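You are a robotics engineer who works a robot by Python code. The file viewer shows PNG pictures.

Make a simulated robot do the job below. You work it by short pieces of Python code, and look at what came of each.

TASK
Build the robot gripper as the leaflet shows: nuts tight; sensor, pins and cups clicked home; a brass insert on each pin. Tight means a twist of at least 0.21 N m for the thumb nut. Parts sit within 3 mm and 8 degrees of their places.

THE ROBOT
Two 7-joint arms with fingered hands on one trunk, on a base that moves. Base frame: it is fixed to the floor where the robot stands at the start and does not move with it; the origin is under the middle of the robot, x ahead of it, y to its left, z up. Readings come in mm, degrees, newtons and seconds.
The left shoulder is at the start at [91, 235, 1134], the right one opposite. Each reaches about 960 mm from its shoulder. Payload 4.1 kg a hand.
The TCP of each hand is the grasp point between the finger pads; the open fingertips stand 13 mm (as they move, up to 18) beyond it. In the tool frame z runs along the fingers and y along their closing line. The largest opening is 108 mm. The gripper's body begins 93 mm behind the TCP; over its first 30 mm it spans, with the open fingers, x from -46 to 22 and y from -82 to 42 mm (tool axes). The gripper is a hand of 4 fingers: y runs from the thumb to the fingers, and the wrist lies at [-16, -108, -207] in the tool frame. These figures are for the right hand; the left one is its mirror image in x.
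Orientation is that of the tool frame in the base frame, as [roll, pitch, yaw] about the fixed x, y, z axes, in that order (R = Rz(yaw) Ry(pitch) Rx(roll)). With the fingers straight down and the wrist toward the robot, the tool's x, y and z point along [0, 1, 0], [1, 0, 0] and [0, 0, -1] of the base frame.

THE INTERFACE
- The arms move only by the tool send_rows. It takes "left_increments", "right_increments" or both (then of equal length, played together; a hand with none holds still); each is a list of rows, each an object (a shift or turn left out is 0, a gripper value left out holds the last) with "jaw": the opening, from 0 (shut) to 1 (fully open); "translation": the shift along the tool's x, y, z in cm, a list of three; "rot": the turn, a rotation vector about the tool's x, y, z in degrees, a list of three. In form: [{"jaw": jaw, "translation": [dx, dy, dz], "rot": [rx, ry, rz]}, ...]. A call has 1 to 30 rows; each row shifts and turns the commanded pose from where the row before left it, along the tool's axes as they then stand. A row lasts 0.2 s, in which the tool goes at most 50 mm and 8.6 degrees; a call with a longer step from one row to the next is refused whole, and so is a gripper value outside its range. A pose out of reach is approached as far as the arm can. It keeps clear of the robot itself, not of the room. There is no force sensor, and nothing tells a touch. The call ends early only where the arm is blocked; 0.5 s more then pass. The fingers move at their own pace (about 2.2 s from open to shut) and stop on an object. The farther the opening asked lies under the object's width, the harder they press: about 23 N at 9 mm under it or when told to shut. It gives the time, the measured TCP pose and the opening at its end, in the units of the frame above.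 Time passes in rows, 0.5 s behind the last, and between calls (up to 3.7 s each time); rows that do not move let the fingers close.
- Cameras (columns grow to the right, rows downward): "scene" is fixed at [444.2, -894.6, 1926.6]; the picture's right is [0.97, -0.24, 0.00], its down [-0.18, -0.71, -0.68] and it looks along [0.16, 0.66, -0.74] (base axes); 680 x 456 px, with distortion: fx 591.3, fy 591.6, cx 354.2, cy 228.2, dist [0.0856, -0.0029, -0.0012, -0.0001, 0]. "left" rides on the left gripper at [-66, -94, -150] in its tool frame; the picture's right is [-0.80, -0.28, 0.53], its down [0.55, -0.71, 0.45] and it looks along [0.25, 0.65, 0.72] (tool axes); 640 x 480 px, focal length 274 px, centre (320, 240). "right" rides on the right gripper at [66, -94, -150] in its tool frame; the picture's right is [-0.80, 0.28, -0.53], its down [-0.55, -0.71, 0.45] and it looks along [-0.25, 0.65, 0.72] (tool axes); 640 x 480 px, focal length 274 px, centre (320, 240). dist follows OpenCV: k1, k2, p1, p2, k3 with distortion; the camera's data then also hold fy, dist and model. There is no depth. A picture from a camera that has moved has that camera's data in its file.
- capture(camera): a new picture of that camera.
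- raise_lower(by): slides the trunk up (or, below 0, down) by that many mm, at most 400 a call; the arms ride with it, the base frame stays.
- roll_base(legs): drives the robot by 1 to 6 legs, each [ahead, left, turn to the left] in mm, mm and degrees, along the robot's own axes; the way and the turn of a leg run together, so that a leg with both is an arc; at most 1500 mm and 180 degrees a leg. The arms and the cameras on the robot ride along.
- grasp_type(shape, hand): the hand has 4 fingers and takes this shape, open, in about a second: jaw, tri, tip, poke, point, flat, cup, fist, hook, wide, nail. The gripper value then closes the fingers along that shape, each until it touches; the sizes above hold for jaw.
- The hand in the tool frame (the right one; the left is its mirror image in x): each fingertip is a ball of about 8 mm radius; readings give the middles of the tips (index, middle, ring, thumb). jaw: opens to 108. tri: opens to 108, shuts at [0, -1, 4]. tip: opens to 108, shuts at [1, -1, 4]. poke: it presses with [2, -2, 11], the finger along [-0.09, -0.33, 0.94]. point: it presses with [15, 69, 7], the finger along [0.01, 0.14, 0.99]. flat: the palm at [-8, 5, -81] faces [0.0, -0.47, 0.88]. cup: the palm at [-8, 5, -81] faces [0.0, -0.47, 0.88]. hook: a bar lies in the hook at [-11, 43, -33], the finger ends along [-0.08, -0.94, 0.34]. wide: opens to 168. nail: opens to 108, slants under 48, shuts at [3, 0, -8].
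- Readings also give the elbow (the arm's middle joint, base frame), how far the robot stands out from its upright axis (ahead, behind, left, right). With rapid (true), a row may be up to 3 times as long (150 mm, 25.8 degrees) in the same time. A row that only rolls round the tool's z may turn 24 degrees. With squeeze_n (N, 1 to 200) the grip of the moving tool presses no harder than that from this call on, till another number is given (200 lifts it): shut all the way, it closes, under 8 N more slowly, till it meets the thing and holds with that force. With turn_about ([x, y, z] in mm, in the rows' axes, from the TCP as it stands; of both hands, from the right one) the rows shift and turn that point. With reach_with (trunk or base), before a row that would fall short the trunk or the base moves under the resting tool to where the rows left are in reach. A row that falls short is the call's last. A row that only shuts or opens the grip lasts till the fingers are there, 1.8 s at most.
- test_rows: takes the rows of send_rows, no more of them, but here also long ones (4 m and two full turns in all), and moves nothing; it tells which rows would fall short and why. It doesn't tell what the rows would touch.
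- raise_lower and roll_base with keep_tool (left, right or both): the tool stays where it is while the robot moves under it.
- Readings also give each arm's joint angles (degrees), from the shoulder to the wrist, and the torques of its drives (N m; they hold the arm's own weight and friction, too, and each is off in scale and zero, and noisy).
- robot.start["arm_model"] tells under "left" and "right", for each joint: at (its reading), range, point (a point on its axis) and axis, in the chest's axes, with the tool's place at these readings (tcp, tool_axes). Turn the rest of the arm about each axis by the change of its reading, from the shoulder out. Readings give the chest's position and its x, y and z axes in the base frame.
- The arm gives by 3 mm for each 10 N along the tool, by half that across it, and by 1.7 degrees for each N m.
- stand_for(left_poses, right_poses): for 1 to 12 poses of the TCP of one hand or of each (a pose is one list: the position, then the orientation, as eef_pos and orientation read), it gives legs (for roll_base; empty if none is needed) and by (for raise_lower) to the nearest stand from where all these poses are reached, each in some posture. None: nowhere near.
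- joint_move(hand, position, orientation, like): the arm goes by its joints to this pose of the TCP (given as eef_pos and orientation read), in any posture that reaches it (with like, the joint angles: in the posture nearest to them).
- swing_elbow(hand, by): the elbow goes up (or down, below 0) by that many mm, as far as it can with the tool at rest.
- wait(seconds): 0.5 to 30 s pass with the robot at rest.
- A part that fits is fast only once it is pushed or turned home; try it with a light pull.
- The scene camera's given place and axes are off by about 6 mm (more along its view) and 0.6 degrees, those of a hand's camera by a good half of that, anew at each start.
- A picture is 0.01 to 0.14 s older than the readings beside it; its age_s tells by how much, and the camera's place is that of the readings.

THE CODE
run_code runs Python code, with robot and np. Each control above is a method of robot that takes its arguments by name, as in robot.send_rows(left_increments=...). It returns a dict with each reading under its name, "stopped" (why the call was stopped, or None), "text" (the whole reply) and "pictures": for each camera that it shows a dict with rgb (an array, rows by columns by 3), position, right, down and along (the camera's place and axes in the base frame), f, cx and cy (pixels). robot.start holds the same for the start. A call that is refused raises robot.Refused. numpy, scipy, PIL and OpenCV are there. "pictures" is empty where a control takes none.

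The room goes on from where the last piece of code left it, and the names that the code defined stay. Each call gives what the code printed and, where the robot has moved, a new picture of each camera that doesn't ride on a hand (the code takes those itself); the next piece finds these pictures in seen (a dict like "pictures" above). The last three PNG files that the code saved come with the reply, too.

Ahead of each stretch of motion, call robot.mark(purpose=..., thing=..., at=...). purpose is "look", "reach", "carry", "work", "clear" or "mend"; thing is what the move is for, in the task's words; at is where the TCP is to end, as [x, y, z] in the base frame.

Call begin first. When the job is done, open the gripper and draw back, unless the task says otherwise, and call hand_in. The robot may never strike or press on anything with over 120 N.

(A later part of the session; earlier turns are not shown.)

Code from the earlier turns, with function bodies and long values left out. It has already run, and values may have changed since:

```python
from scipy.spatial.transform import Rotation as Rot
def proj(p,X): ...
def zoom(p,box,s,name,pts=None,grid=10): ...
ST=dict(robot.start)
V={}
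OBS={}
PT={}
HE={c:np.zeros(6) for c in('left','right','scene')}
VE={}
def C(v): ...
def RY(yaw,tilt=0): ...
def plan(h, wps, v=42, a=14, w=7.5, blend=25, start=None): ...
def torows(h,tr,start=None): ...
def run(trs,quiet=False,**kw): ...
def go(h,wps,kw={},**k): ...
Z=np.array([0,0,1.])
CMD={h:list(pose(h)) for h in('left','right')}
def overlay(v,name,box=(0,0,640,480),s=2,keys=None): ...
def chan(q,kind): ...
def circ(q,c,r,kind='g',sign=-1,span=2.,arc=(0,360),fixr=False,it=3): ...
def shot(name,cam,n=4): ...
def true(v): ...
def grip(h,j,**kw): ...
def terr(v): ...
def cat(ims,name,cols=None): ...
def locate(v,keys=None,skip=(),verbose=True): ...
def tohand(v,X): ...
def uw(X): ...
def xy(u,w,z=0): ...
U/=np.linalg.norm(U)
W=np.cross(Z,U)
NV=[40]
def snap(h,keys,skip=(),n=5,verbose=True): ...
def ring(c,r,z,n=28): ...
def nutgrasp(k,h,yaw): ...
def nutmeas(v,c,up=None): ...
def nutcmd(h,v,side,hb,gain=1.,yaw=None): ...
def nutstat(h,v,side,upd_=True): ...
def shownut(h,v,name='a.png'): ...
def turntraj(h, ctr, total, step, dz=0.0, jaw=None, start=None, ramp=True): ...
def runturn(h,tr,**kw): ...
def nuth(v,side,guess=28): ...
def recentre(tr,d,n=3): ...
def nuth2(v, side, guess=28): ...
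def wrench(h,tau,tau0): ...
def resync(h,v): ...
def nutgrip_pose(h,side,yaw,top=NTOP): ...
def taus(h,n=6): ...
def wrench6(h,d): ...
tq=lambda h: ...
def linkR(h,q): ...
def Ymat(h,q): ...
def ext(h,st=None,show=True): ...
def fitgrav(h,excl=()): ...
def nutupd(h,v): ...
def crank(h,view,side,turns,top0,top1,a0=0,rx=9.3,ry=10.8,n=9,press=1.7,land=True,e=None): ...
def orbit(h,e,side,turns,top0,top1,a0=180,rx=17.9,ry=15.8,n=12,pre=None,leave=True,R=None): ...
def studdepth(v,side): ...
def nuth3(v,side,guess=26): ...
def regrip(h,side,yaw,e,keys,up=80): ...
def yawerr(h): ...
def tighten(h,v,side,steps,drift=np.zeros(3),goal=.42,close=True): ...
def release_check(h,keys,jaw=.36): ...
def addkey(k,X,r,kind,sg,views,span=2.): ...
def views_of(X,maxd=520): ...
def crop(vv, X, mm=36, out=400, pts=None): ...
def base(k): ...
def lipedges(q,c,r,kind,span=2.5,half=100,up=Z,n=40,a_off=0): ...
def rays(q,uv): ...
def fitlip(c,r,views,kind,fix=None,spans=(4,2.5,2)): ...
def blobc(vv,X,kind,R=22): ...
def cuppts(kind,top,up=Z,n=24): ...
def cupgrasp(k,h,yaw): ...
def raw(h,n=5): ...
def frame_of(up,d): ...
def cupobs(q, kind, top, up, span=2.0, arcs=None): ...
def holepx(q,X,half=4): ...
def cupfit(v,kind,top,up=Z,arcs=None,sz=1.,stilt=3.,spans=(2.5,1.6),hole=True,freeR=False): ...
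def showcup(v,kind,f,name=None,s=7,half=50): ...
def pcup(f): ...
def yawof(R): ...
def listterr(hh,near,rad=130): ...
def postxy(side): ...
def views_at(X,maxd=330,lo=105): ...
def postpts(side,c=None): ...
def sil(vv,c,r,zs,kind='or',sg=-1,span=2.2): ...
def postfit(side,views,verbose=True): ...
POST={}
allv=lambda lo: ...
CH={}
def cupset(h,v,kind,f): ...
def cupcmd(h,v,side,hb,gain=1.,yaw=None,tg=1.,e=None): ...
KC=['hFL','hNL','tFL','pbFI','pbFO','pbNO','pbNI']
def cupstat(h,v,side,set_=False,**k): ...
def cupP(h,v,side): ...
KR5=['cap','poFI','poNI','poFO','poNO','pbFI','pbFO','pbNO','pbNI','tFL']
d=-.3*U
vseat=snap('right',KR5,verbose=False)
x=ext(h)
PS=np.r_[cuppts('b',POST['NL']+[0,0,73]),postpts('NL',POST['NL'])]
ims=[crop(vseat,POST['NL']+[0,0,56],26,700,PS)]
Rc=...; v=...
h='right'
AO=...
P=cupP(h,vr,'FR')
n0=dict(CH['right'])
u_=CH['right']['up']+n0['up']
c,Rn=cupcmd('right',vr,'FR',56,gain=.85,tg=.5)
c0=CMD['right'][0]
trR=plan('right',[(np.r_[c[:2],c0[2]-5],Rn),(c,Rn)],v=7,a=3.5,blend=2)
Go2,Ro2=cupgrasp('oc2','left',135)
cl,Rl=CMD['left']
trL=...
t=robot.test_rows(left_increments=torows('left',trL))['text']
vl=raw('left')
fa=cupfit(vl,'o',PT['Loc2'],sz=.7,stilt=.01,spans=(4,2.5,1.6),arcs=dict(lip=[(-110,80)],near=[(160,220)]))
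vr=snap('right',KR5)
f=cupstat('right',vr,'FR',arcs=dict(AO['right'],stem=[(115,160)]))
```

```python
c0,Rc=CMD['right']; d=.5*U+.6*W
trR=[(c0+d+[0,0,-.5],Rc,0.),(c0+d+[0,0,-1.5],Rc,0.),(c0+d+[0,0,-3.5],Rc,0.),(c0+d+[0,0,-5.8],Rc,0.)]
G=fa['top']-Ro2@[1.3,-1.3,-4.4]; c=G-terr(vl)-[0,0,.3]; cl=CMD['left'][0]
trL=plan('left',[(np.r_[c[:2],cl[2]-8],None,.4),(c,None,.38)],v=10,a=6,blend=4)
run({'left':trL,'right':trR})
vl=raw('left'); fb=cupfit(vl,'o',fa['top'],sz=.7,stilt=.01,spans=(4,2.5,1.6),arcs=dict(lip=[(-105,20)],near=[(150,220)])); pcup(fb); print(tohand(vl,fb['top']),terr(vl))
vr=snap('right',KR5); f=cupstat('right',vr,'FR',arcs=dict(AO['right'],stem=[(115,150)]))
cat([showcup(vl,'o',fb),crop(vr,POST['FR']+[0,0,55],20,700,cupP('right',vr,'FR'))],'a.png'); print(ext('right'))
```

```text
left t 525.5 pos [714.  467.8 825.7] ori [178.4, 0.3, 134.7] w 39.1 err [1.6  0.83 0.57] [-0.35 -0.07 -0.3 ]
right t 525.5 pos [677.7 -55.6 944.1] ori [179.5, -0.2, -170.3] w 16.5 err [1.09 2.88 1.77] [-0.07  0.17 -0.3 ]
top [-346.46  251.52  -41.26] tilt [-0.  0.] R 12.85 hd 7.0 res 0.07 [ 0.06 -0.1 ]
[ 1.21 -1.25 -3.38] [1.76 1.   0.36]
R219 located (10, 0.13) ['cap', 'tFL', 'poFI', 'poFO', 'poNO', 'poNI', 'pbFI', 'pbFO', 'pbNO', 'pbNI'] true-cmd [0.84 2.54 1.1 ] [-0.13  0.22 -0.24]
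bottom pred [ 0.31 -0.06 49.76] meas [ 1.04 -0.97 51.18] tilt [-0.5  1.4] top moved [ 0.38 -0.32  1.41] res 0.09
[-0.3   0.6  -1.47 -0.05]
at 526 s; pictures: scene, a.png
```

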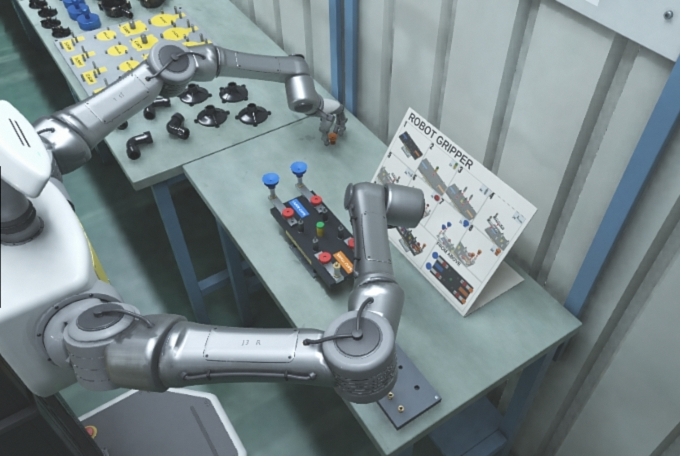

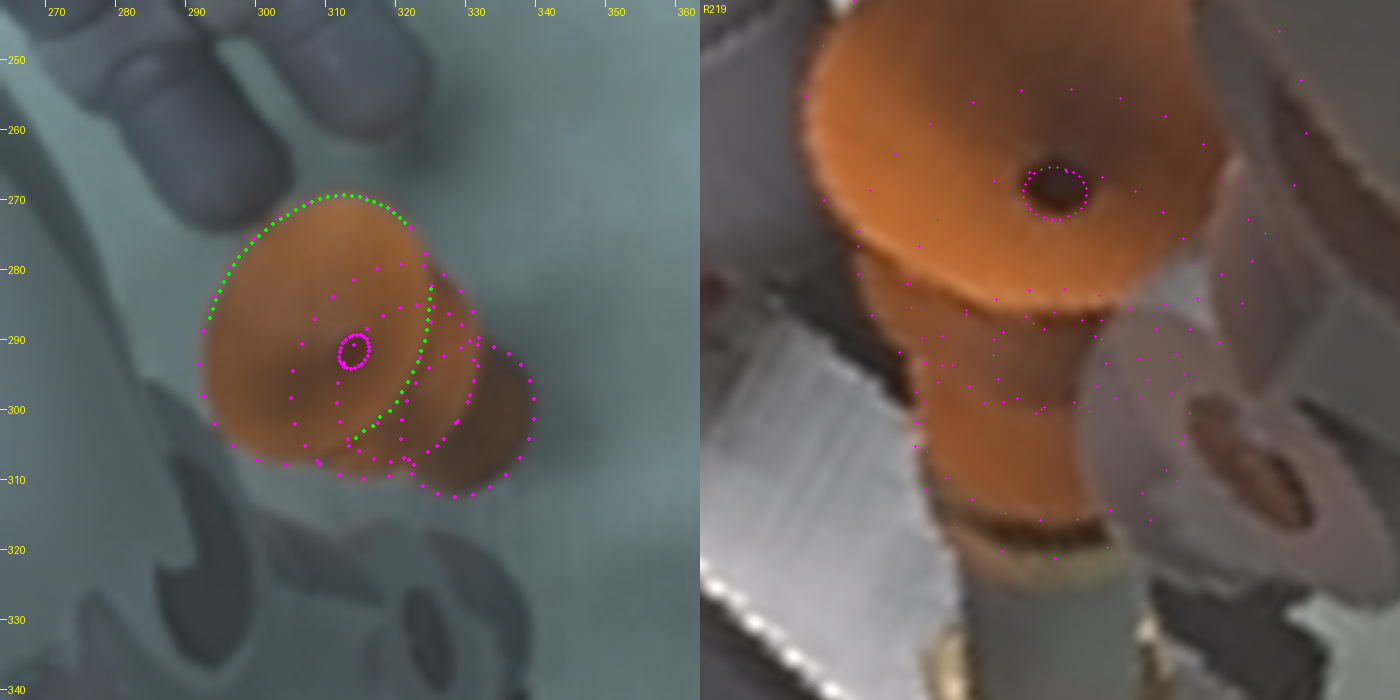

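```python
h='right'; c0,Rc=CMD[h]; d=-.2*U
robot.mark(purpose='work',thing='press the orange cup home',at=[float(x) for x in c0+[0,0,-5]])
run({h:[(c0+d+[0,0,-z],Rc,0.) for z in (2,4.5,6.5,8.5,10,10.6)]},squeeze_n=20)
A1=dict(AO['right'],stem=[])
vseat=snap(h,KR5); f=cupstat(h,vseat,'FR',sz=3,arcs=A1); x=ext(h); print(x,ST['right_fingertips'])
PS=np.r_[cuppts('o',POST['FR']+[0,0,73]),postpts('FR',POST['FR'])]
ims=[crop(vseat,POST['FR']+[0,0,55],20,700,PS)]
if x[2]<-7:
    c0,Rc=CMD[h]; robot.mark(purpose='work',thing='light pull on the orange cup',at=[float(x) for x in c0+[0,0,6]])
    run({h:[(c0+[0,0,z],Rc,0.) for z in (2.5,5.2,7.4)]})
    vr=snap(h,KR5); f=cupstat(h,vr,'FR',sz=3,arcs=A1); print(ext(h)); ims.append(crop(vr,POST['FR']+[0,0,55],20,700,PS))
cat(ims,'a.png',2)
```

```text
right t 527.2 pos [677.1 -56.5 938.9] ori [179.5, -0.2, -170.1] w 14.8 err [0.56 1.79 7.17] [-0.07  0.17 -0.1 ]
R220 located (10, 0.12) ['cap', 'tFL', 'poFI', 'poFO', 'poNO', 'poNI', 'pbFI', 'pbFO', 'pbNO', 'pbNI'] true-cmd [0.63 2.7  5.96] [-0.07  0.08 -0.2 ]
bottom pred [-0.11 -0.14 44.02] meas [ 0.74 -0.23 46.51] tilt [-0.2 -0.5] top moved [ 0.65 -0.35  2.48] res 0.07
[-2.81  3.38 -9.8  -0.09] [[9.3, 11.1, 3.5], [-10.3, 13.4, 2.9], [-27.4, -4.6, -70.4], [-0.7, -18.2, 2.7]]
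right t 528.3 pos [677.  -55.  939.5] ori [179.6, -0.4, -170.1] w 14.2 err [0.46 3.29 0.37] [-0.2   0.35 -0.1 ]
R221 located (10, 0.13) ['cap', 'tFL', 'poFI', 'poFO', 'poNO', 'poNI', 'pbFI', 'pbFO', 'pbNO', 'pbNI'] true-cmd [ 0.58  2.61 -0.45] [-0.18  0.31 -0.16]
bottom pred [-0.04 -0.32 45.01] meas [ 0.13 -0.17 45.91] tilt [0.4 0.3] top moved [0.26 0.16 0.9 ] res 0.08
[-1.98  2.26  0.6   0.07]
at 528 s; pictures: scene, a.png
```

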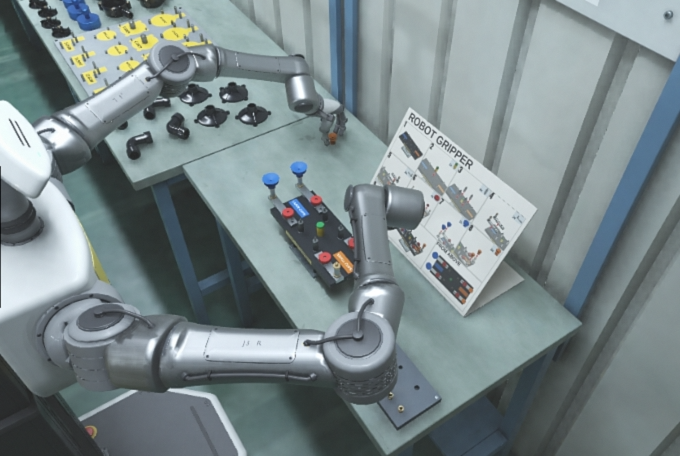

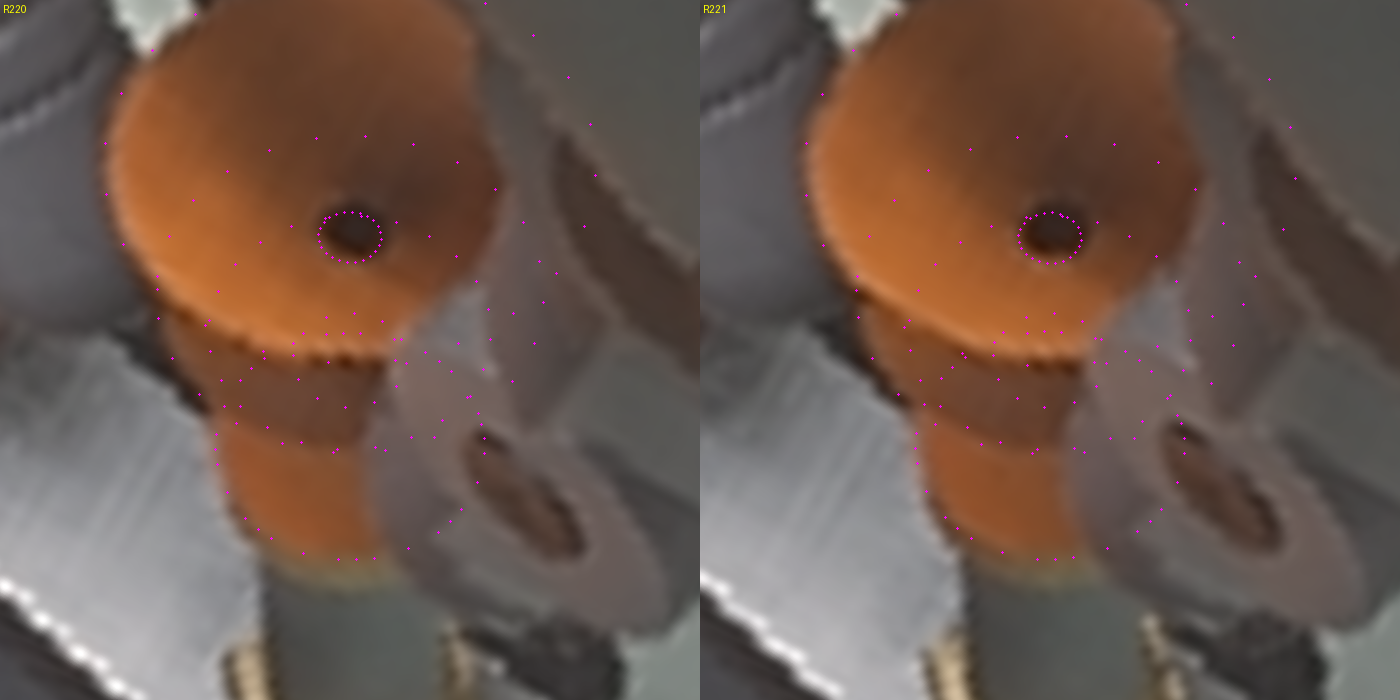

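```python
c0,Rc=CMD['right']; run({'right':[(c0+[0,0,1.5],Rc,0.)]})
vr=snap('right',KR5); f=cupstat('right',vr,'FR',sz=3,arcs=A1); print(ext('right'))
robot.mark(purpose='reach',thing='last orange cup',at=[float(x) for x in CMD['left'][0]])
grip('left',0.,squeeze_n=14)
t_,Rt=true(vl); vl2=raw('left'); VE[vl2]=np.r_[t_-V[vl2]['tcp'],np.degrees(Rot.from_matrix(Rt@V[vl2]['Rt'].T).as_rotvec())]
fc=cupfit(vl2,'o',fb['top'],sz=.5,arcs=AO['left']); pcup(fc); print(tohand(vl2,fc['top']),true(vl2)[1].T@fc['up']); cupset('left',vl2,'o',fc)
cat([crop(vr,POST['FR']+[0,0,55],20,700,PS),showcup(vl2,'o',fc)],'a.png')
print({k:views_at(PT[k]+[0,0,0],400,0)[-6:] for k in ['i1','i2','i3','i4']})
```

```text
right t 529.0 pos [677.1 -55.2 939.9] ori [179.6, -0.4, -170.1] w 14.1 err [ 0.56  3.09 -0.73] [-0.2   0.35 -0.1 ]
R222 located (10, 0.14) ['cap', 'tFL', 'poFI', 'poFO', 'poNO', 'poNI', 'pbFI', 'pbFO', 'pbNO', 'pbNI'] true-cmd [ 0.69  2.23 -1.36] [-0.17  0.33 -0.19]
bottom pred [ 0.35 -0.36 45.6 ] meas [ 0.29 -0.09 46.08] tilt [ 0.3 -0.1] top moved [-0.05  0.1   0.48] res 0.07
[-0.22  1.47  5.84  0.07]
grip 15.2 [[-9.2, 14.7, 3.5], [9.3, 17.1, 5.5], [27.3, -7.7, -61.0], [-0.1, -16.5, 2.4]]
top [-347.46  252.42  -39.98] tilt [-1.1  3.4] R 12.85 hd 7.0 res 0.06 [-0.03 -0.18]
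[ 1.73  0.02 -4.63] [-0.01  0.09 -1.  ]
{'i1': [('R115', 313, 42, 14), ('R116', 310, 41, 14), ('R181', 355, 38, 0), ('R182', 354, 46, 12), ('R183', 308, 45, 16), ('R185', 321, 42, 20)], 'i2': [('R17', 311, 70, 23), ('R52', 252, 49, 12), ('R107', 264, 41, -143), ('R108', 240, 35, -144), ('R109', 241, 35, -144), ('R185', 377, 35, 13)], 'i3': [('R17', 343, 58, 12), ('R44', 275, 44, 9), ('R47', 273, 42, 9)], 'i4': [('R2', 298, 72, 20), ('R17', 362, 53, 11)]}
at 530 s; pictures: scene, a.png
```

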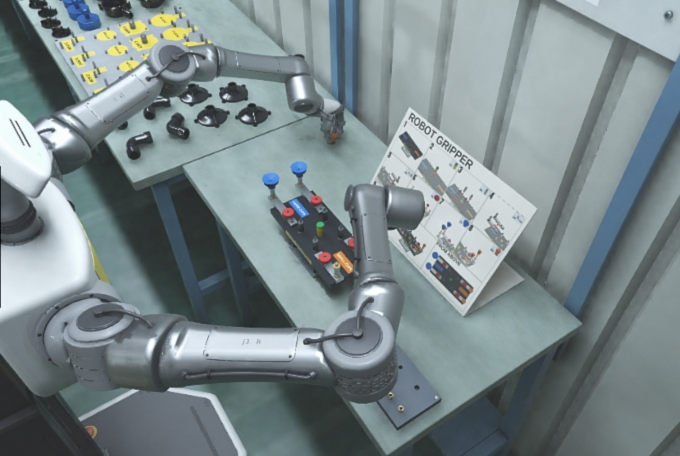

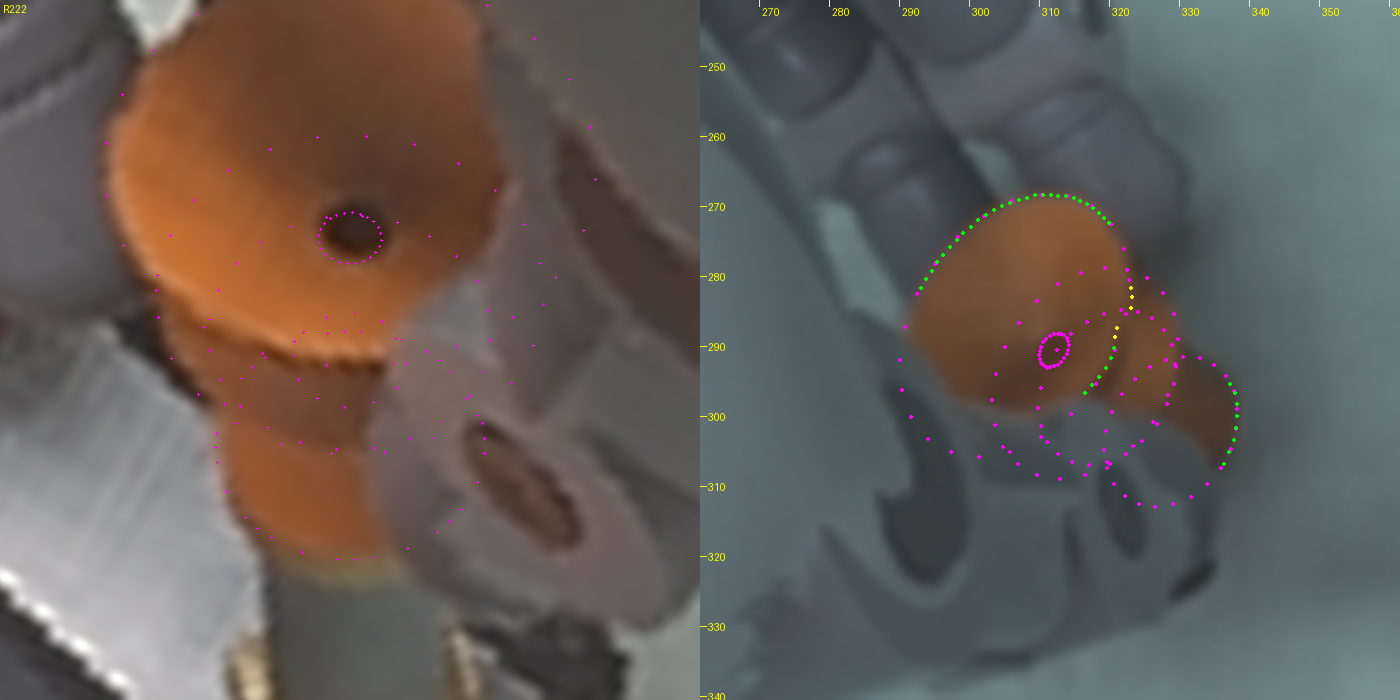

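```python
ims=[crop(a,PT[k]-[0,0,6],mm,350) for a,k,mm in [('R108','i2',16),('R52','i2',16),('R115','i1',16),('R44','i3',16),('R2','i4',16),('R107','i1',16),('R108','i3',16),('R108','i4',16)]]
cat(ims,'a.png',4)
cat([zoom(V['R181'],(60,35,205,150),8,None,grid=0),zoom(V['R181'],(170,45,205,80),24,None,grid=0)],'b.png')
overlay('R2','c.png',s=2,keys=['i1','i2','i3','i4','d1','d2','d3','d4'])
```

```text
at 530 s; pictures: a.png, c.png
```

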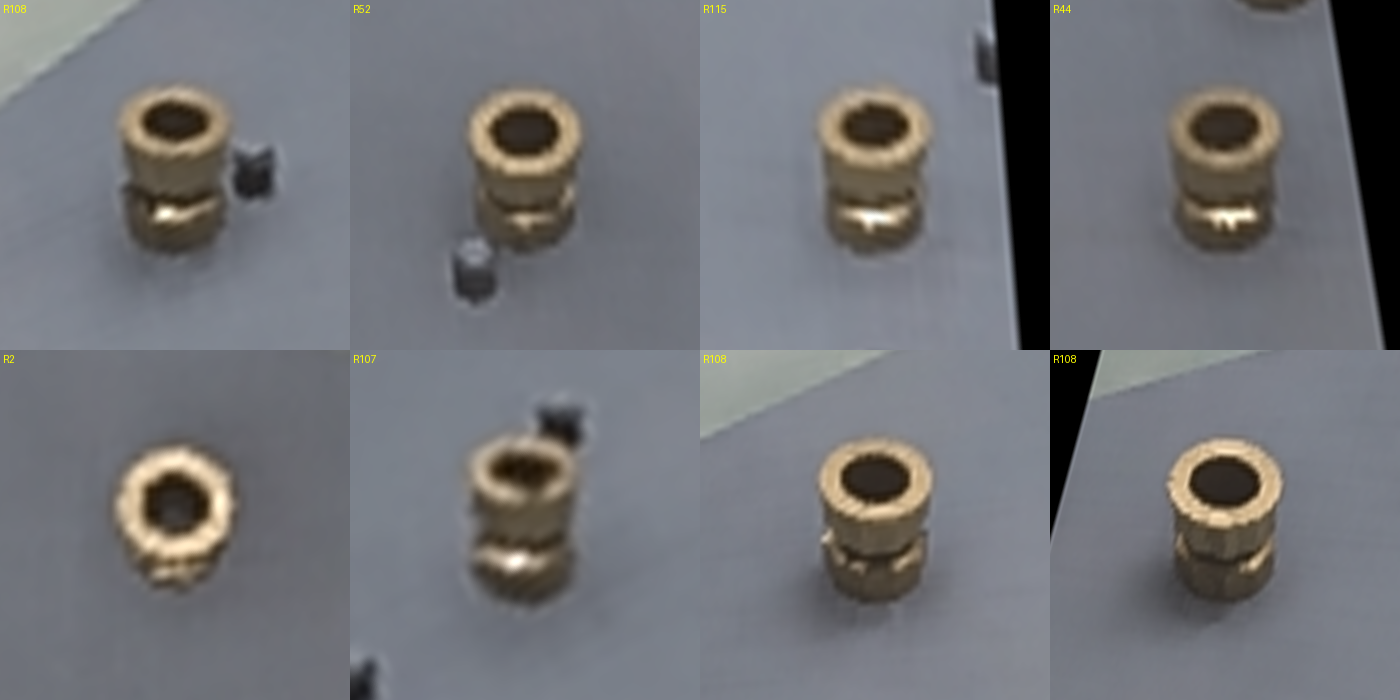

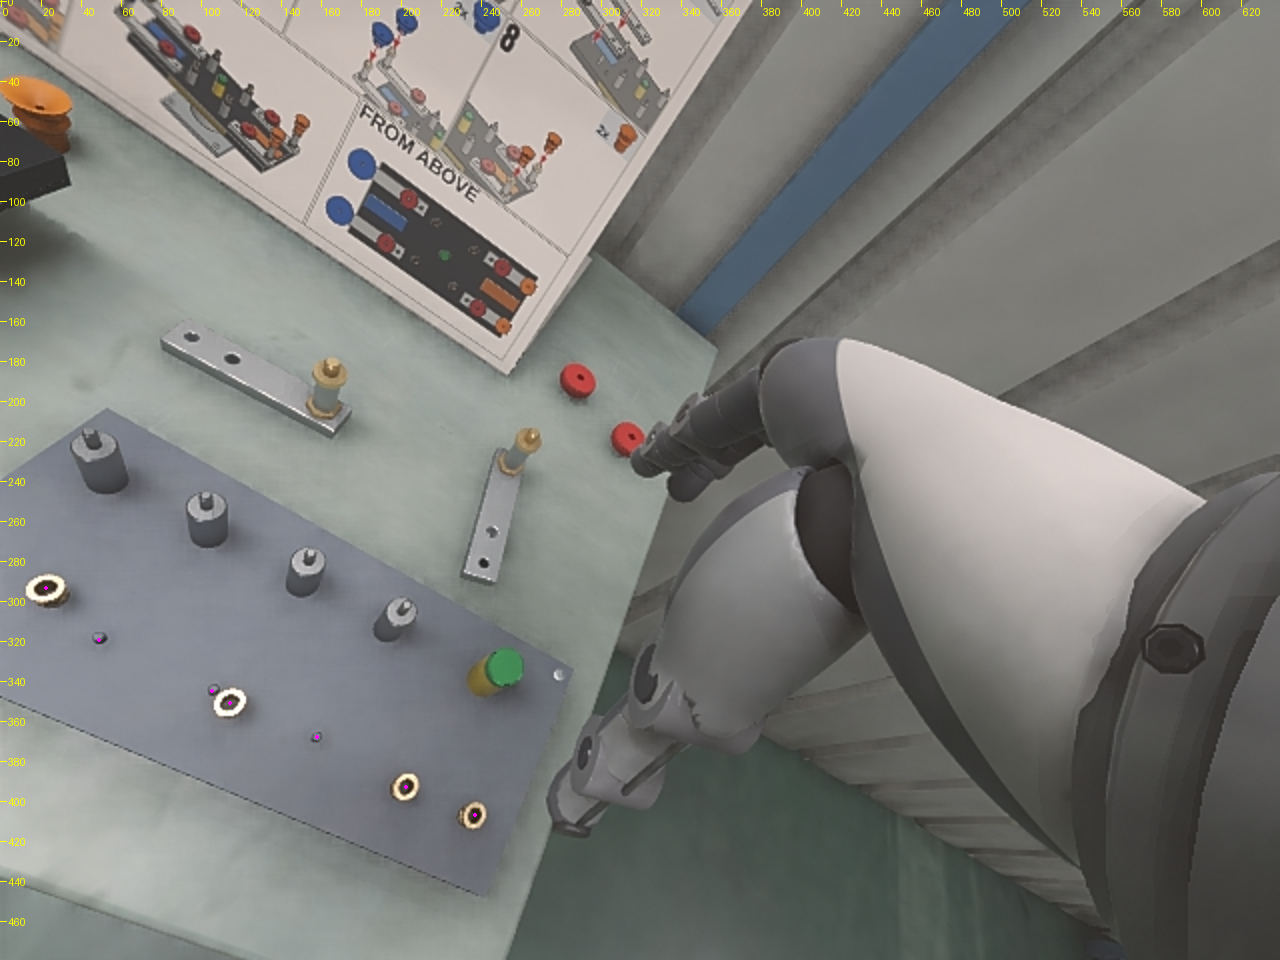

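```python
zoom(V['R181'],(172,46,202,78),20,'b.png',grid=0)
ZTR=815.1
def insgrasp(k,yaw):
    Rn=RY(yaw,-1.8); G=PT[k].copy(); G[2]=ZTR+9.7; return G-Rn@[.3,-1.,3.6],Rn
Gi,Ri=insgrasp('i4',110); cr,Rr=CMD['right']
trR=plan('right',[(cr+[0,0,48],None,.4),(np.r_[Gi[:2]-40*U[:2]+12*W[:2],945],Ri,.4),(Gi+[0,0,42]-[.5,2,.5],None,.4)],v=38,a=11,w=8.2,blend=26,start=(cr,Rr,.38))
print(len(trR),robot.test_rows(right_increments=torows('right',trR))['text'][:22],[uw(x[0]).round().tolist() for x in trR])
p,R=cupcmd('left',vl2,'NR',73,yaw=-35,e=np.array([-.6,2.,1.5])); cl=CMD['left'][0].copy()
trL=plan('left',[(np.r_[cl[:2],p[2]+26]+10*U-6*W,None),(p+[0,0,22]-20*U+4*W,R),(p,R)],v=38,a=9,w=7,blend=48)
print(len(trL),robot.test_rows(left_increments=torows('left',trL))['text'][:300],[uw(x[0]).round().tolist() for x in trL])
```

```text
17 every row is in reach
 [[136.0, 38.0, 81.0], [136.0, 37.0, 102.0], [148.0, 32.0, 116.0], [174.0, 21.0, 112.0], [201.0, 10.0, 108.0], [228.0, -2.0, 104.0], [255.0, -13.0, 99.0], [282.0, -25.0, 95.0], [309.0, -36.0, 91.0], [336.0, -48.0, 86.0], [363.0, -59.0, 82.0], [390.0, -71.0, 78.0], [413.0, -80.0, 62.0], [428.0, -85.0, 36.0], [439.0, -88.0, 17.0], [446.0, -90.0, 5.0], [449.0, -91.0, -0.0]]
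24 every row is in reach
left fingertips at the last pose, as now bent (base frame): [[620.0, -93.0, 967.0], [619.0, -75.0, 965.0], [585.0, -62.0, 1029.0], [588.0, -90.0, 964.0]] [[-345.0, 251.0, -36.0], [-344.0, 250.0, -19.0], [-342.0, 249.0, 7.0], [-340.0, 248.0, 42.0], [-338.0, 247.0, 78.0], [-329.0, 241.0, 106.0], [-308.0, 228.0, 119.0], [-278.0, 210.0, 120.0], [-247.0, 190.0, 120.0], [-215.0, 171.0, 120.0], [-184.0, 152.0, 120.0], [-153.0, 132.0, 119.0], [-122.0, 113.0, 119.0], [-90.0, 94.0, 119.0], [-59.0, 75.0, 118.0], [-28.0, 55.0, 118.0], [3.0, 36.0, 118.0], [35.0, 17.0, 118.0], [66.0, -3.0, 117.0], [94.0, -20.0, 117.0], [115.0, -32.0, 116.0], [128.0, -37.0, 107.0], [136.0, -39.0, 98.0], [139.0, -39.0, 95.0]]
at 530 s; pictures: scene, b.png
```

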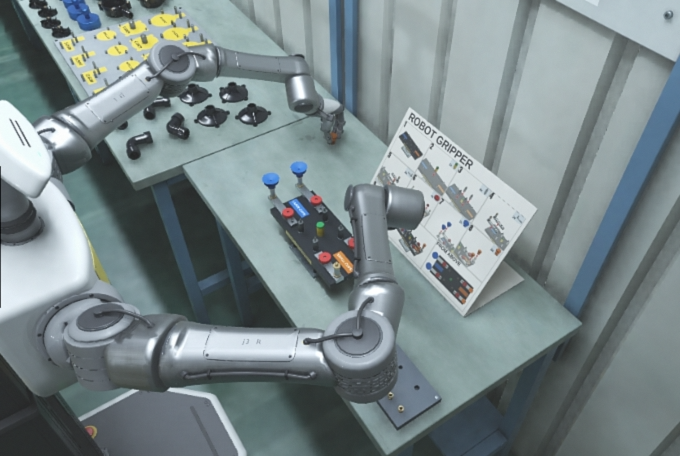

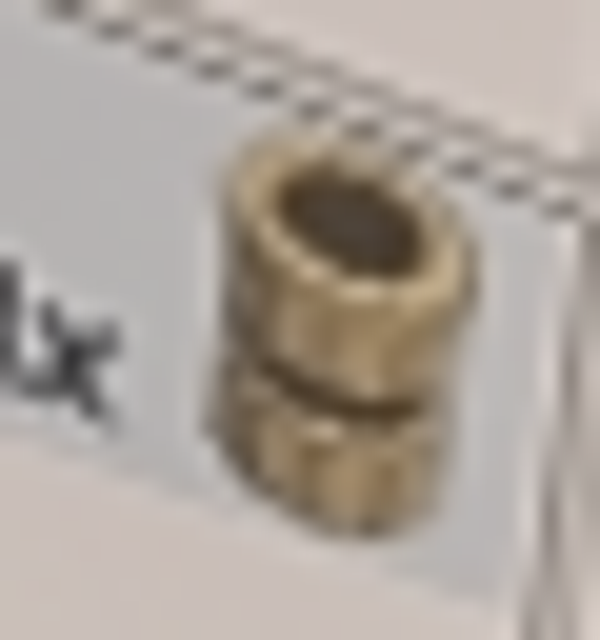

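```python
robot.mark(purpose='clear',thing='orange cup on the far-right post',at=[float(x) for x in cr])
run({'right':[(cr,Rr,.38)]},quiet=True)
robot.mark(purpose='carry',thing='orange cup onto the near-right post (left hand); right hand reaches for a brass insert',at=[float(x) for x in p])
run({'left':trL,'right':trR}); print(ST['left_fingertips'],ST['left_joint angles'],ST['right_joint angles'])
h='left'; v=raw('left'); overlay(v,'b.png',s=2,keys=KR5+['hNR','hFR','i1','i2','d1','d2','d3'])
vr=raw('right'); overlay(vr,'c.png',s=1,keys=['i1','i2','i3','i4','d1','d2','d3','d4'])
```

```text
left t 538.1 pos [602.3 -85.9 967.9] ori [174.6, 0.9, 99.7] w 15.2 err [-3.07  1.87  2.91] [-0.48 -0.15 -0.29]
right t 538.1 pos [ 663.3 -393.1  868.7] ori [178.3, -0.3, 110.1] w 43.1 err [ 0.35  3.25 -1.23] [0.25 0.2  0.1 ]
[[-10.1, 14.3, 4.1], [9.6, 15.9, 4.0], [26.6, -3.9, -71.2], [-0.2, -14.9, 3.1]] [122.6, 23.3, -102.7, 96.7, -105.7, 57.5, -80.9] [56.5, 106.6, -87.8, 133.1, 33.4, -34.3, 77.1]
at 538 s; pictures: scene, b.png, c.png
```

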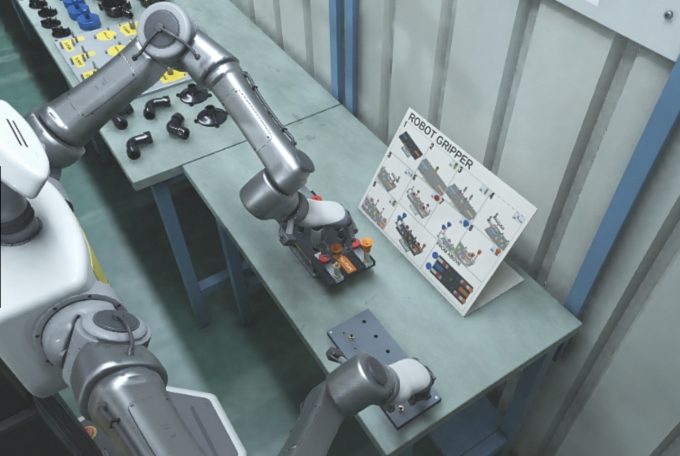

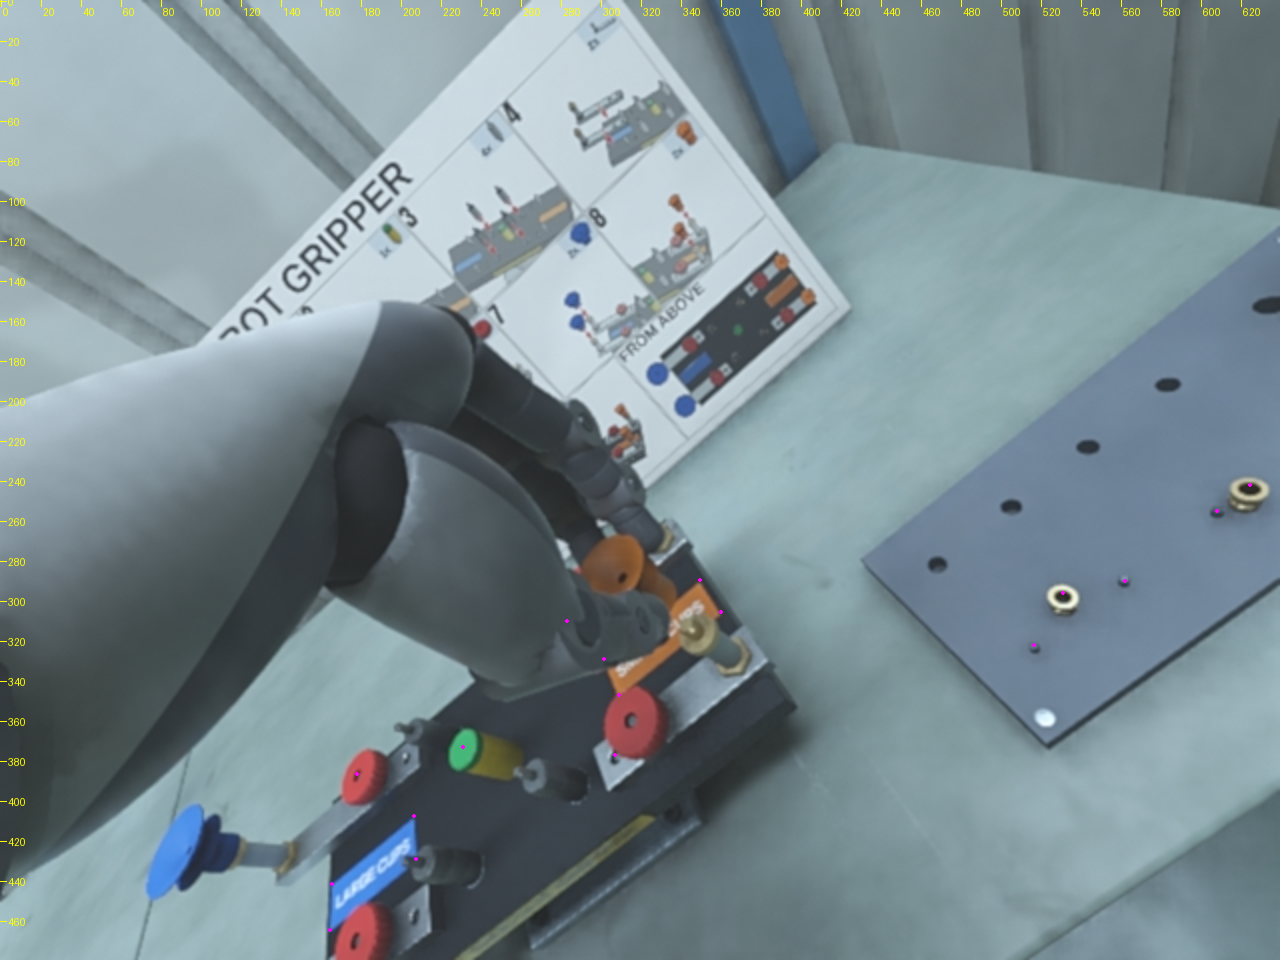

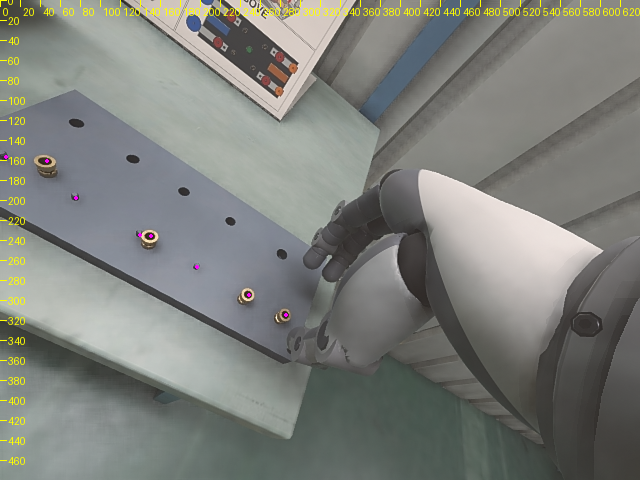

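```python
KL4=['poFO','poNO','cap','tFL','pbFI','pbFO','pbNO','i1','i2','d1','d2','d3']
locate(v,KL4)
f=cupstat(h,v,'NR',arcs=dict(lip=[(-105,10)],near=[(170,215)],stem=[(200,250)]))
g=circ(C(v),POST['NR']+[0,0,45],8,'or',-1,span=1.5); print(uw(g[0]).round(2),g[1:])
P=cupP(h,v,'NR')
cat([showcup(v,'o',f),crop(v,POST['NR']+[0,0,60],22,700,P)],'a.png',2)
```

```text
L224 located (8, 0.3) ['i1', 'i2', 'cap', 'tFL', 'poFO', 'pbFI', 'pbFO', 'pbNO'] true-cmd [-1.5   1.53  3.52] [-0.43 -0.26 -0.24]
bottom pred [ 0.18 -0.9  75.02] meas [ 1.09  0.28 76.32] tilt [-1.8 -1.2] top moved [0.1  0.73 1.28] res 0.09
[135.29 -40.98  45.  ] (np.float64(8.342905262765505), 0.13019974821108615, np.float64(0.5625))
at 538 s; pictures: a.png
```

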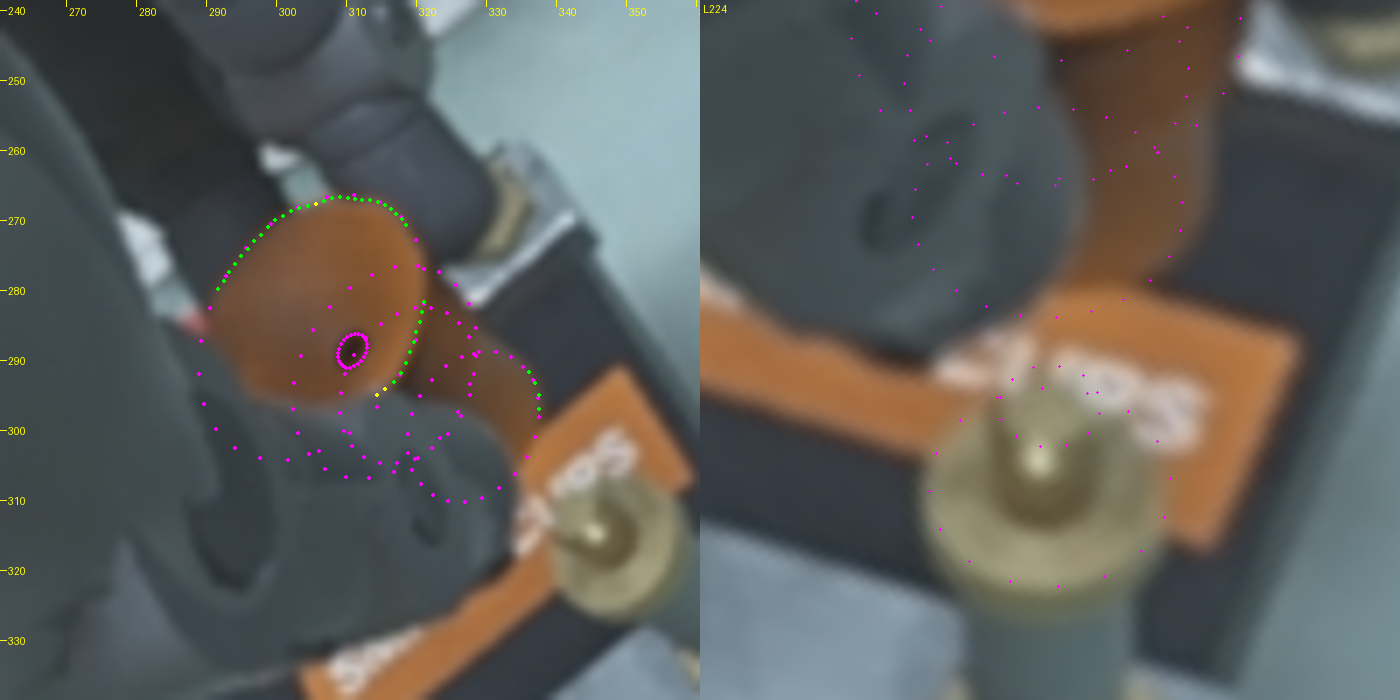

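```python
print({k:(proj(C(v),PT[k])-uv).round(2).tolist() for (vv,k),(uv,_) in OBS.items() if vv==v})
sv=shot('S225','scene',10); print([k for k in VE if k[0]=='S'], HE.get('scene'))
for sz in (.3,1,3):
    f=cupstat(h,v,'NR',arcs=dict(lip=[(-105,15)],near=[(170,215)],stem=[(195,262)]),sz=sz,stilt=5)
P=np.r_[cuppts('o',f['top'],f['up']),postpts('NR',POST['NR'])]
cat([showcup(v,'o',f,s=10,half=35),crop('S225',POST['NR']+[0,0,65],40,700,P)],'a.png',2)
```

```text
{'i1': [0.01, -0.15], 'i2': [-0.01, 0.02], 'cap': [-0.01, -0.05], 'tFL': [-0.16, -0.06], 'poFO': [0.26, 0.83], 'pbFI': [-0.23, 0.44], 'pbFO': [0.06, 0.17], 'pbNO': [0.26, -0.55]}
[] [ 0.07  4.5  -2.93 -0.22  0.15  0.49]
bottom pred [ 0.18 -0.9  75.02] meas [ 0.92  1.3  75.44] tilt [-2.1 -1.7] top moved [-0.22  1.51  0.39] res 0.14
bottom pred [ 0.18 -0.9  75.02] meas [ 1.13  0.39 76.27] tilt [-1.9 -1.3] top moved [0.07 0.77 1.23] res 0.1
bottom pred [ 0.18 -0.9  75.02] meas [ 1.19  0.1  76.53] tilt [-1.8 -1.2] top moved [0.16 0.54 1.49] res 0.09
at 538 s; pictures: a.png
```

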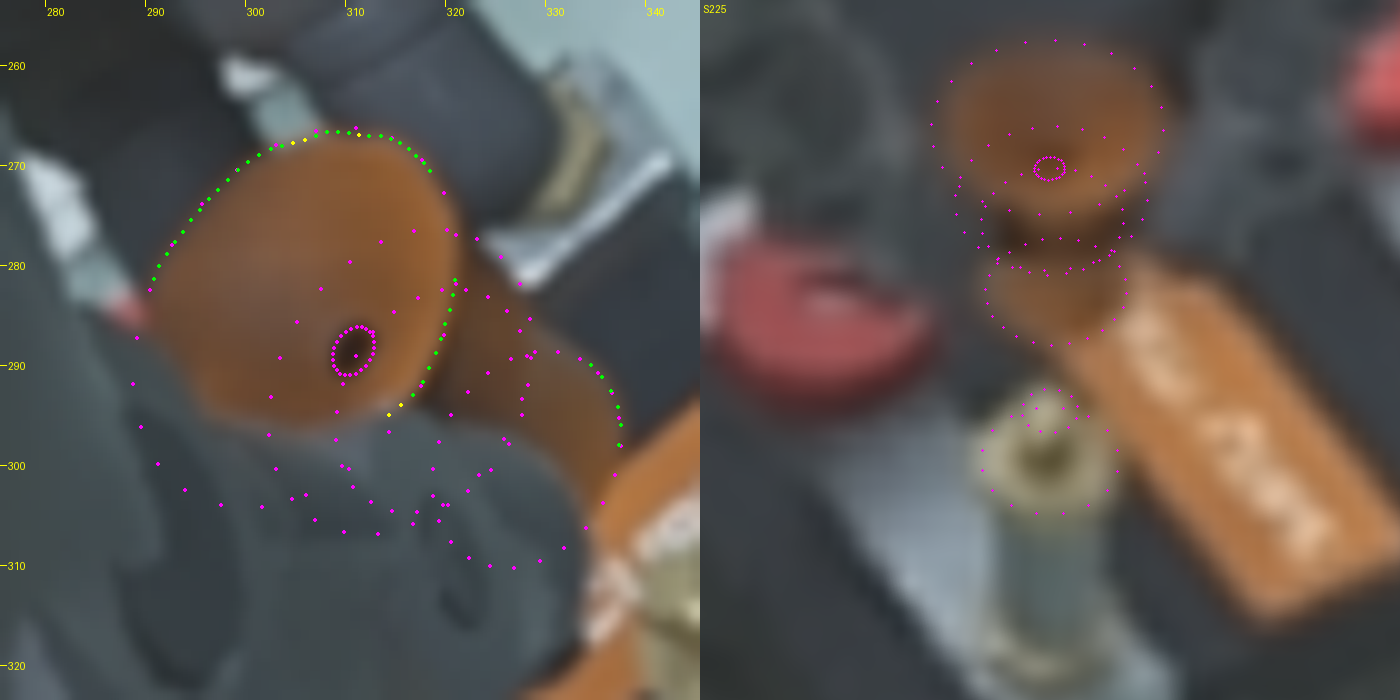

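```python
AA=dict(lip=[(-105,15)],near=[(170,215)],stem=[(195,255)])
print(vl)
for sz in(.1,3):
    f0=cupfit(vl,'o',fb['top'],sz=sz,stilt=5,arcs=AA); pcup(f0); print('  bottom err',(uw(f0['top']-28*f0['up'])-uw(fb['top']-28*Z)).round(2),'top err',(uw(f0['top'])-uw(fb['top'])).round(2),'in hand',tohand(vl,f0['top']).round(2))
for vv,t0 in[(vl2,fc['top']),(v,f['top'])]:
    f1=cupfit(vv,'o',t0,sz=3,stilt=5,arcs=AA); pcup(f1); print(vv,tohand(vv,f1['top']).round(2),tohand(vv,f1['top']-28*f1['up']).round(2))
q=C('S225'); im=chan(q,'or')
s=sil('S225',POST['NR'],8,np.linspace(42,45,4),kind='g'); print('post',s)
s=sil('S225',f['top']*[1,1,0],13,np.linspace(f['top'][2]-1.5,f['top'][2]+.5,4),kind='or',span=3); print('lip',s)
```

```text
L218
top [-346.48  251.55  -41.27] tilt [0.2 0.3] R 12.85 hd 7.0 res 0.07 [ 0.02 -0.08]
  bottom err [-0.12 -0.13 -0.01] top err [-0.02  0.03 -0.01] in hand [ 1.21 -1.21 -3.37]
top [-346.66  251.66  -41.52] tilt [0.2 0.2] R 12.85 hd 7.0 res 0.07 [ 0.02 -0.1 ]
  bottom err [-0.3   0.04 -0.26] top err [-0.19  0.14 -0.26] in hand [ 1.32 -1.04 -3.11]
top [-347.07  252.15  -39.43] tilt [-1.1  3.4] R 12.85 hd 7.0 res 0.05 [-0.05 -0.12]
L223 [ 1.48 -0.37 -5.18] [ 1.89 -2.96 22.69]
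top [135.37 -40.1  104.84] tilt [-2.  -1.3] R 12.85 hd 7.0 res 0.1 [0.07 0.03]
L224 [ 1.49  0.46 -6.41] [ 1.09 -1.44 21.52]
post (array([ 0.98, -0.19,  0.  ]), np.float64(-0.6177704604046834), np.float64(7.925975940194306))
lip (array([ 0.98, -0.19,  0.  ]), np.float64(0.7714396227066525), np.float64(12.239287813487266))
at 538 s; pictures: none, as the robot has not moved
```

```python
POST['NR']=xy(134.8,-39.75); cupset('left',v,'o',f1)
c,Rn=cupcmd(h,v,'NR',56,gain=.9,tg=.8); c0=CMD[h][0]
go(h,[(np.r_[c[:2],c0[2]-6],Rn),(c,Rn)],v=7,a=3.5,blend=2)
KL4=['poFO','poNO','cap','tFL','pbFI','pbFO','i1','i2']
v=snap(h,KL4); f=cupstat(h,v,'NR',arcs=AA,sz=3,stilt=5); sv=shot('S%d'%NV[0],'scene',10); sv='S%d'%NV[0]; NV[0]+=1
P=np.r_[cuppts('o',f['top'],f['up']),postpts('NR',POST['NR'])]
cat([showcup(v,'o',f,s=10,half=35),crop(v,POST['NR']+[0,0,55],20,700,P),crop(sv,POST['NR']+[0,0,60],40,700,P)],'a.png',2); print(ext(h),ST['left_fingertips'])
```

```text
left t 539.6 pos [601.2 -86.  948.7] ori [176.1, -0.4, 99.7] w 15.2 err [-4.03  0.98  4.58] [-0.58  0.05 -0.28]
L226 located (7, 0.19) ['i1', 'i2', 'cap', 'tFL', 'poFO', 'pbFI', 'pbFO'] true-cmd [-2.44  0.75  4.12] [-0.57 -0.03 -0.23]
bottom pred [ 0.59 -1.21 56.59] meas [ 0.29 -1.77 56.87] tilt [0.4 0.7] top moved [ 0.12 -0.24  0.28] res 0.05
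[ 0.66 -0.53  1.1  -0.09] [[-10.1, 14.3, 4.1], [9.6, 15.9, 4.0], [26.6, -3.9, -71.2], [-0.2, -14.9, 3.1]]
at 540 s; pictures: scene, a.png
```

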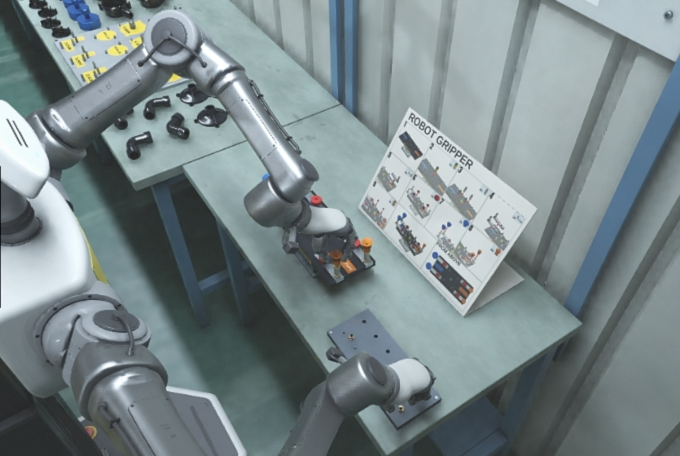

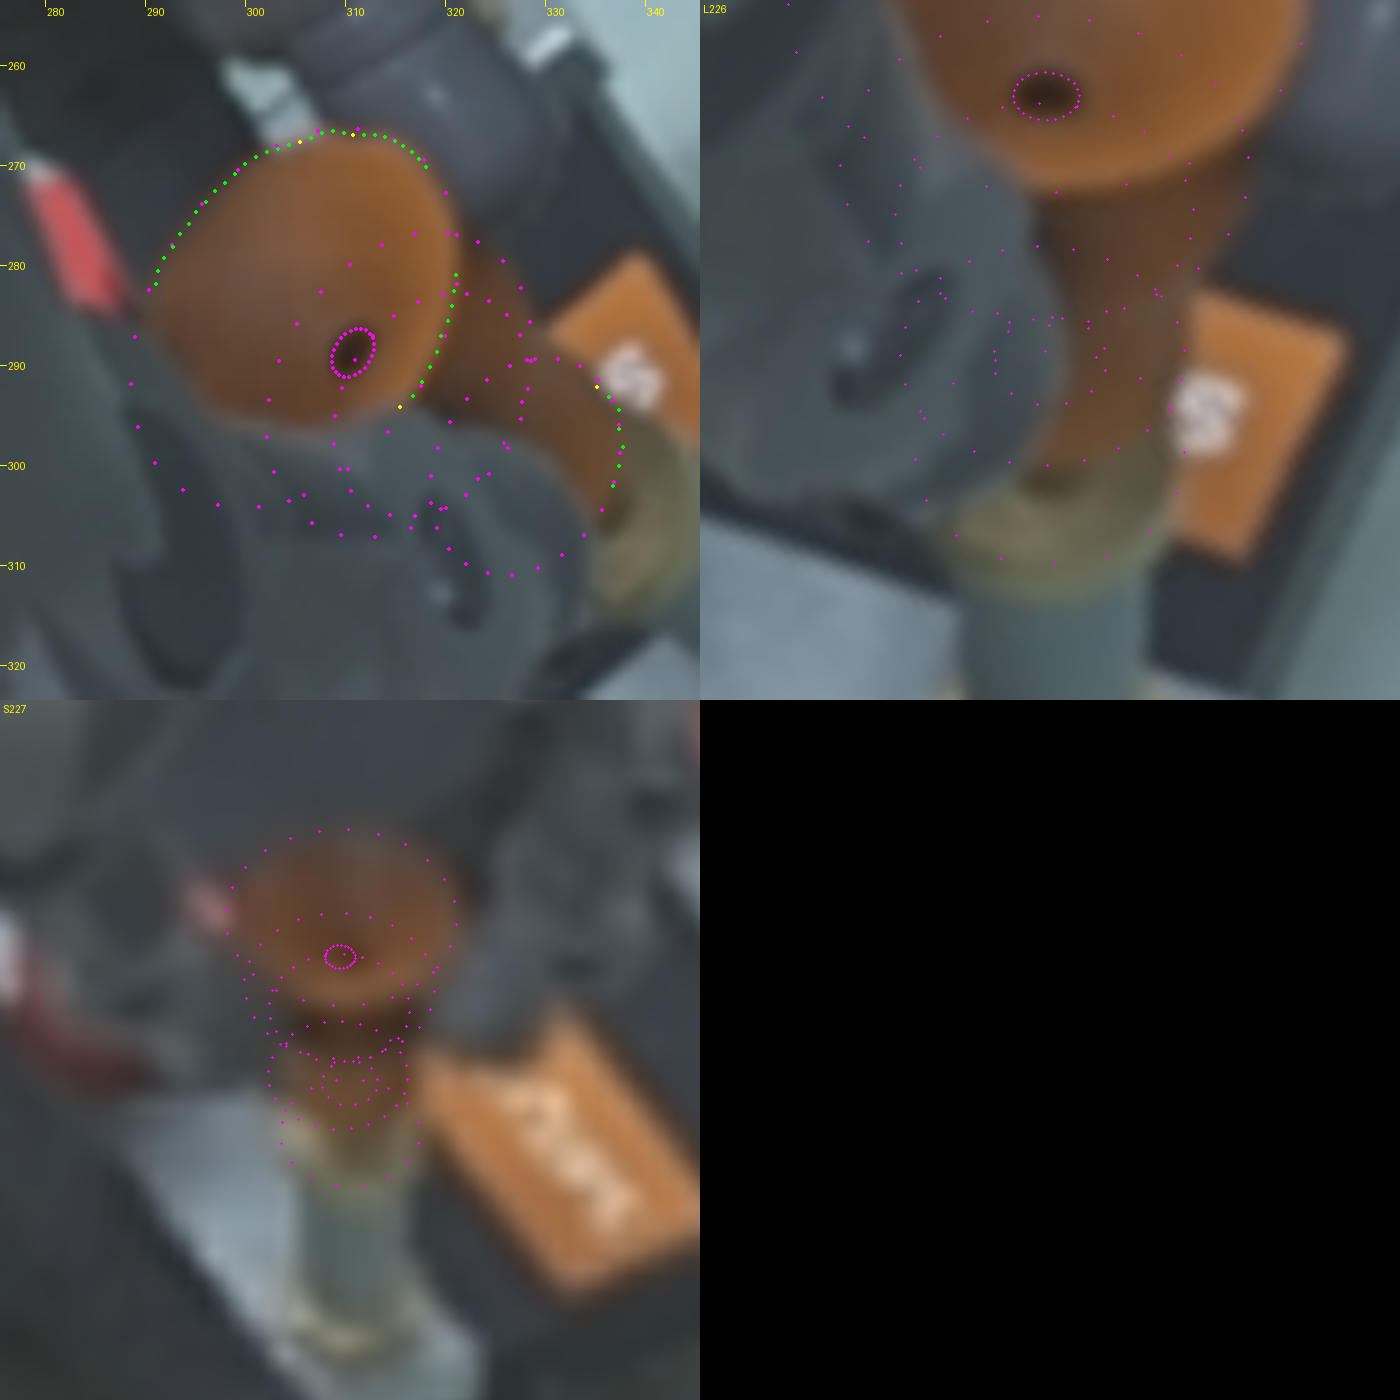

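```python
c0,Rc=CMD[h]; d=-.35*U+1.25*W
run({h:[(c0+d+[0,0,-.8],Rc,0.),(c0+d+[0,0,-1.8],Rc,0.)]})
v=snap(h,KL4); f=cupstat(h,v,'NR',arcs=AA,sz=3,stilt=5); sv='S%d'%NV[0]; NV[0]+=1; shot(sv,'scene',10)
P=np.r_[cuppts('o',f['top'],f['up']),postpts('NR',POST['NR'])]
cat([crop(v,POST['NR']+[0,0,55],20,700,P),crop(sv,POST['NR']+[0,0,60],40,700,P)],'a.png',2); print(ext(h),ST['left_fingertips'])
```

```text
left t 540.5 pos [605.2 -86.2 946.5] ori [176.1, -0.4, 99.7] w 15.0 err [-1.08  0.02  4.18] [-0.58  0.05 -0.28]
L228 located (6, 0.24) ['i1', 'i2', 'cap', 'tFL', 'pbFI', 'pbFO'] true-cmd [-1.59  0.19  4.87] [-0.57 -0.09 -0.27]
bottom pred [ 1.06  0.66 55.54] meas [ 0.7  -0.21 56.02] tilt [0.7 0.9] top moved [ 0.2  -0.39  0.47] res 0.08
[ 0.12  0.55  0.23 -0.1 ] [[-10.1, 14.3, 4.1], [9.6, 15.9, 4.0], [26.6, -3.9, -71.2], [-0.2, -14.9, 3.1]]
at 540 s; pictures: scene, a.png
```

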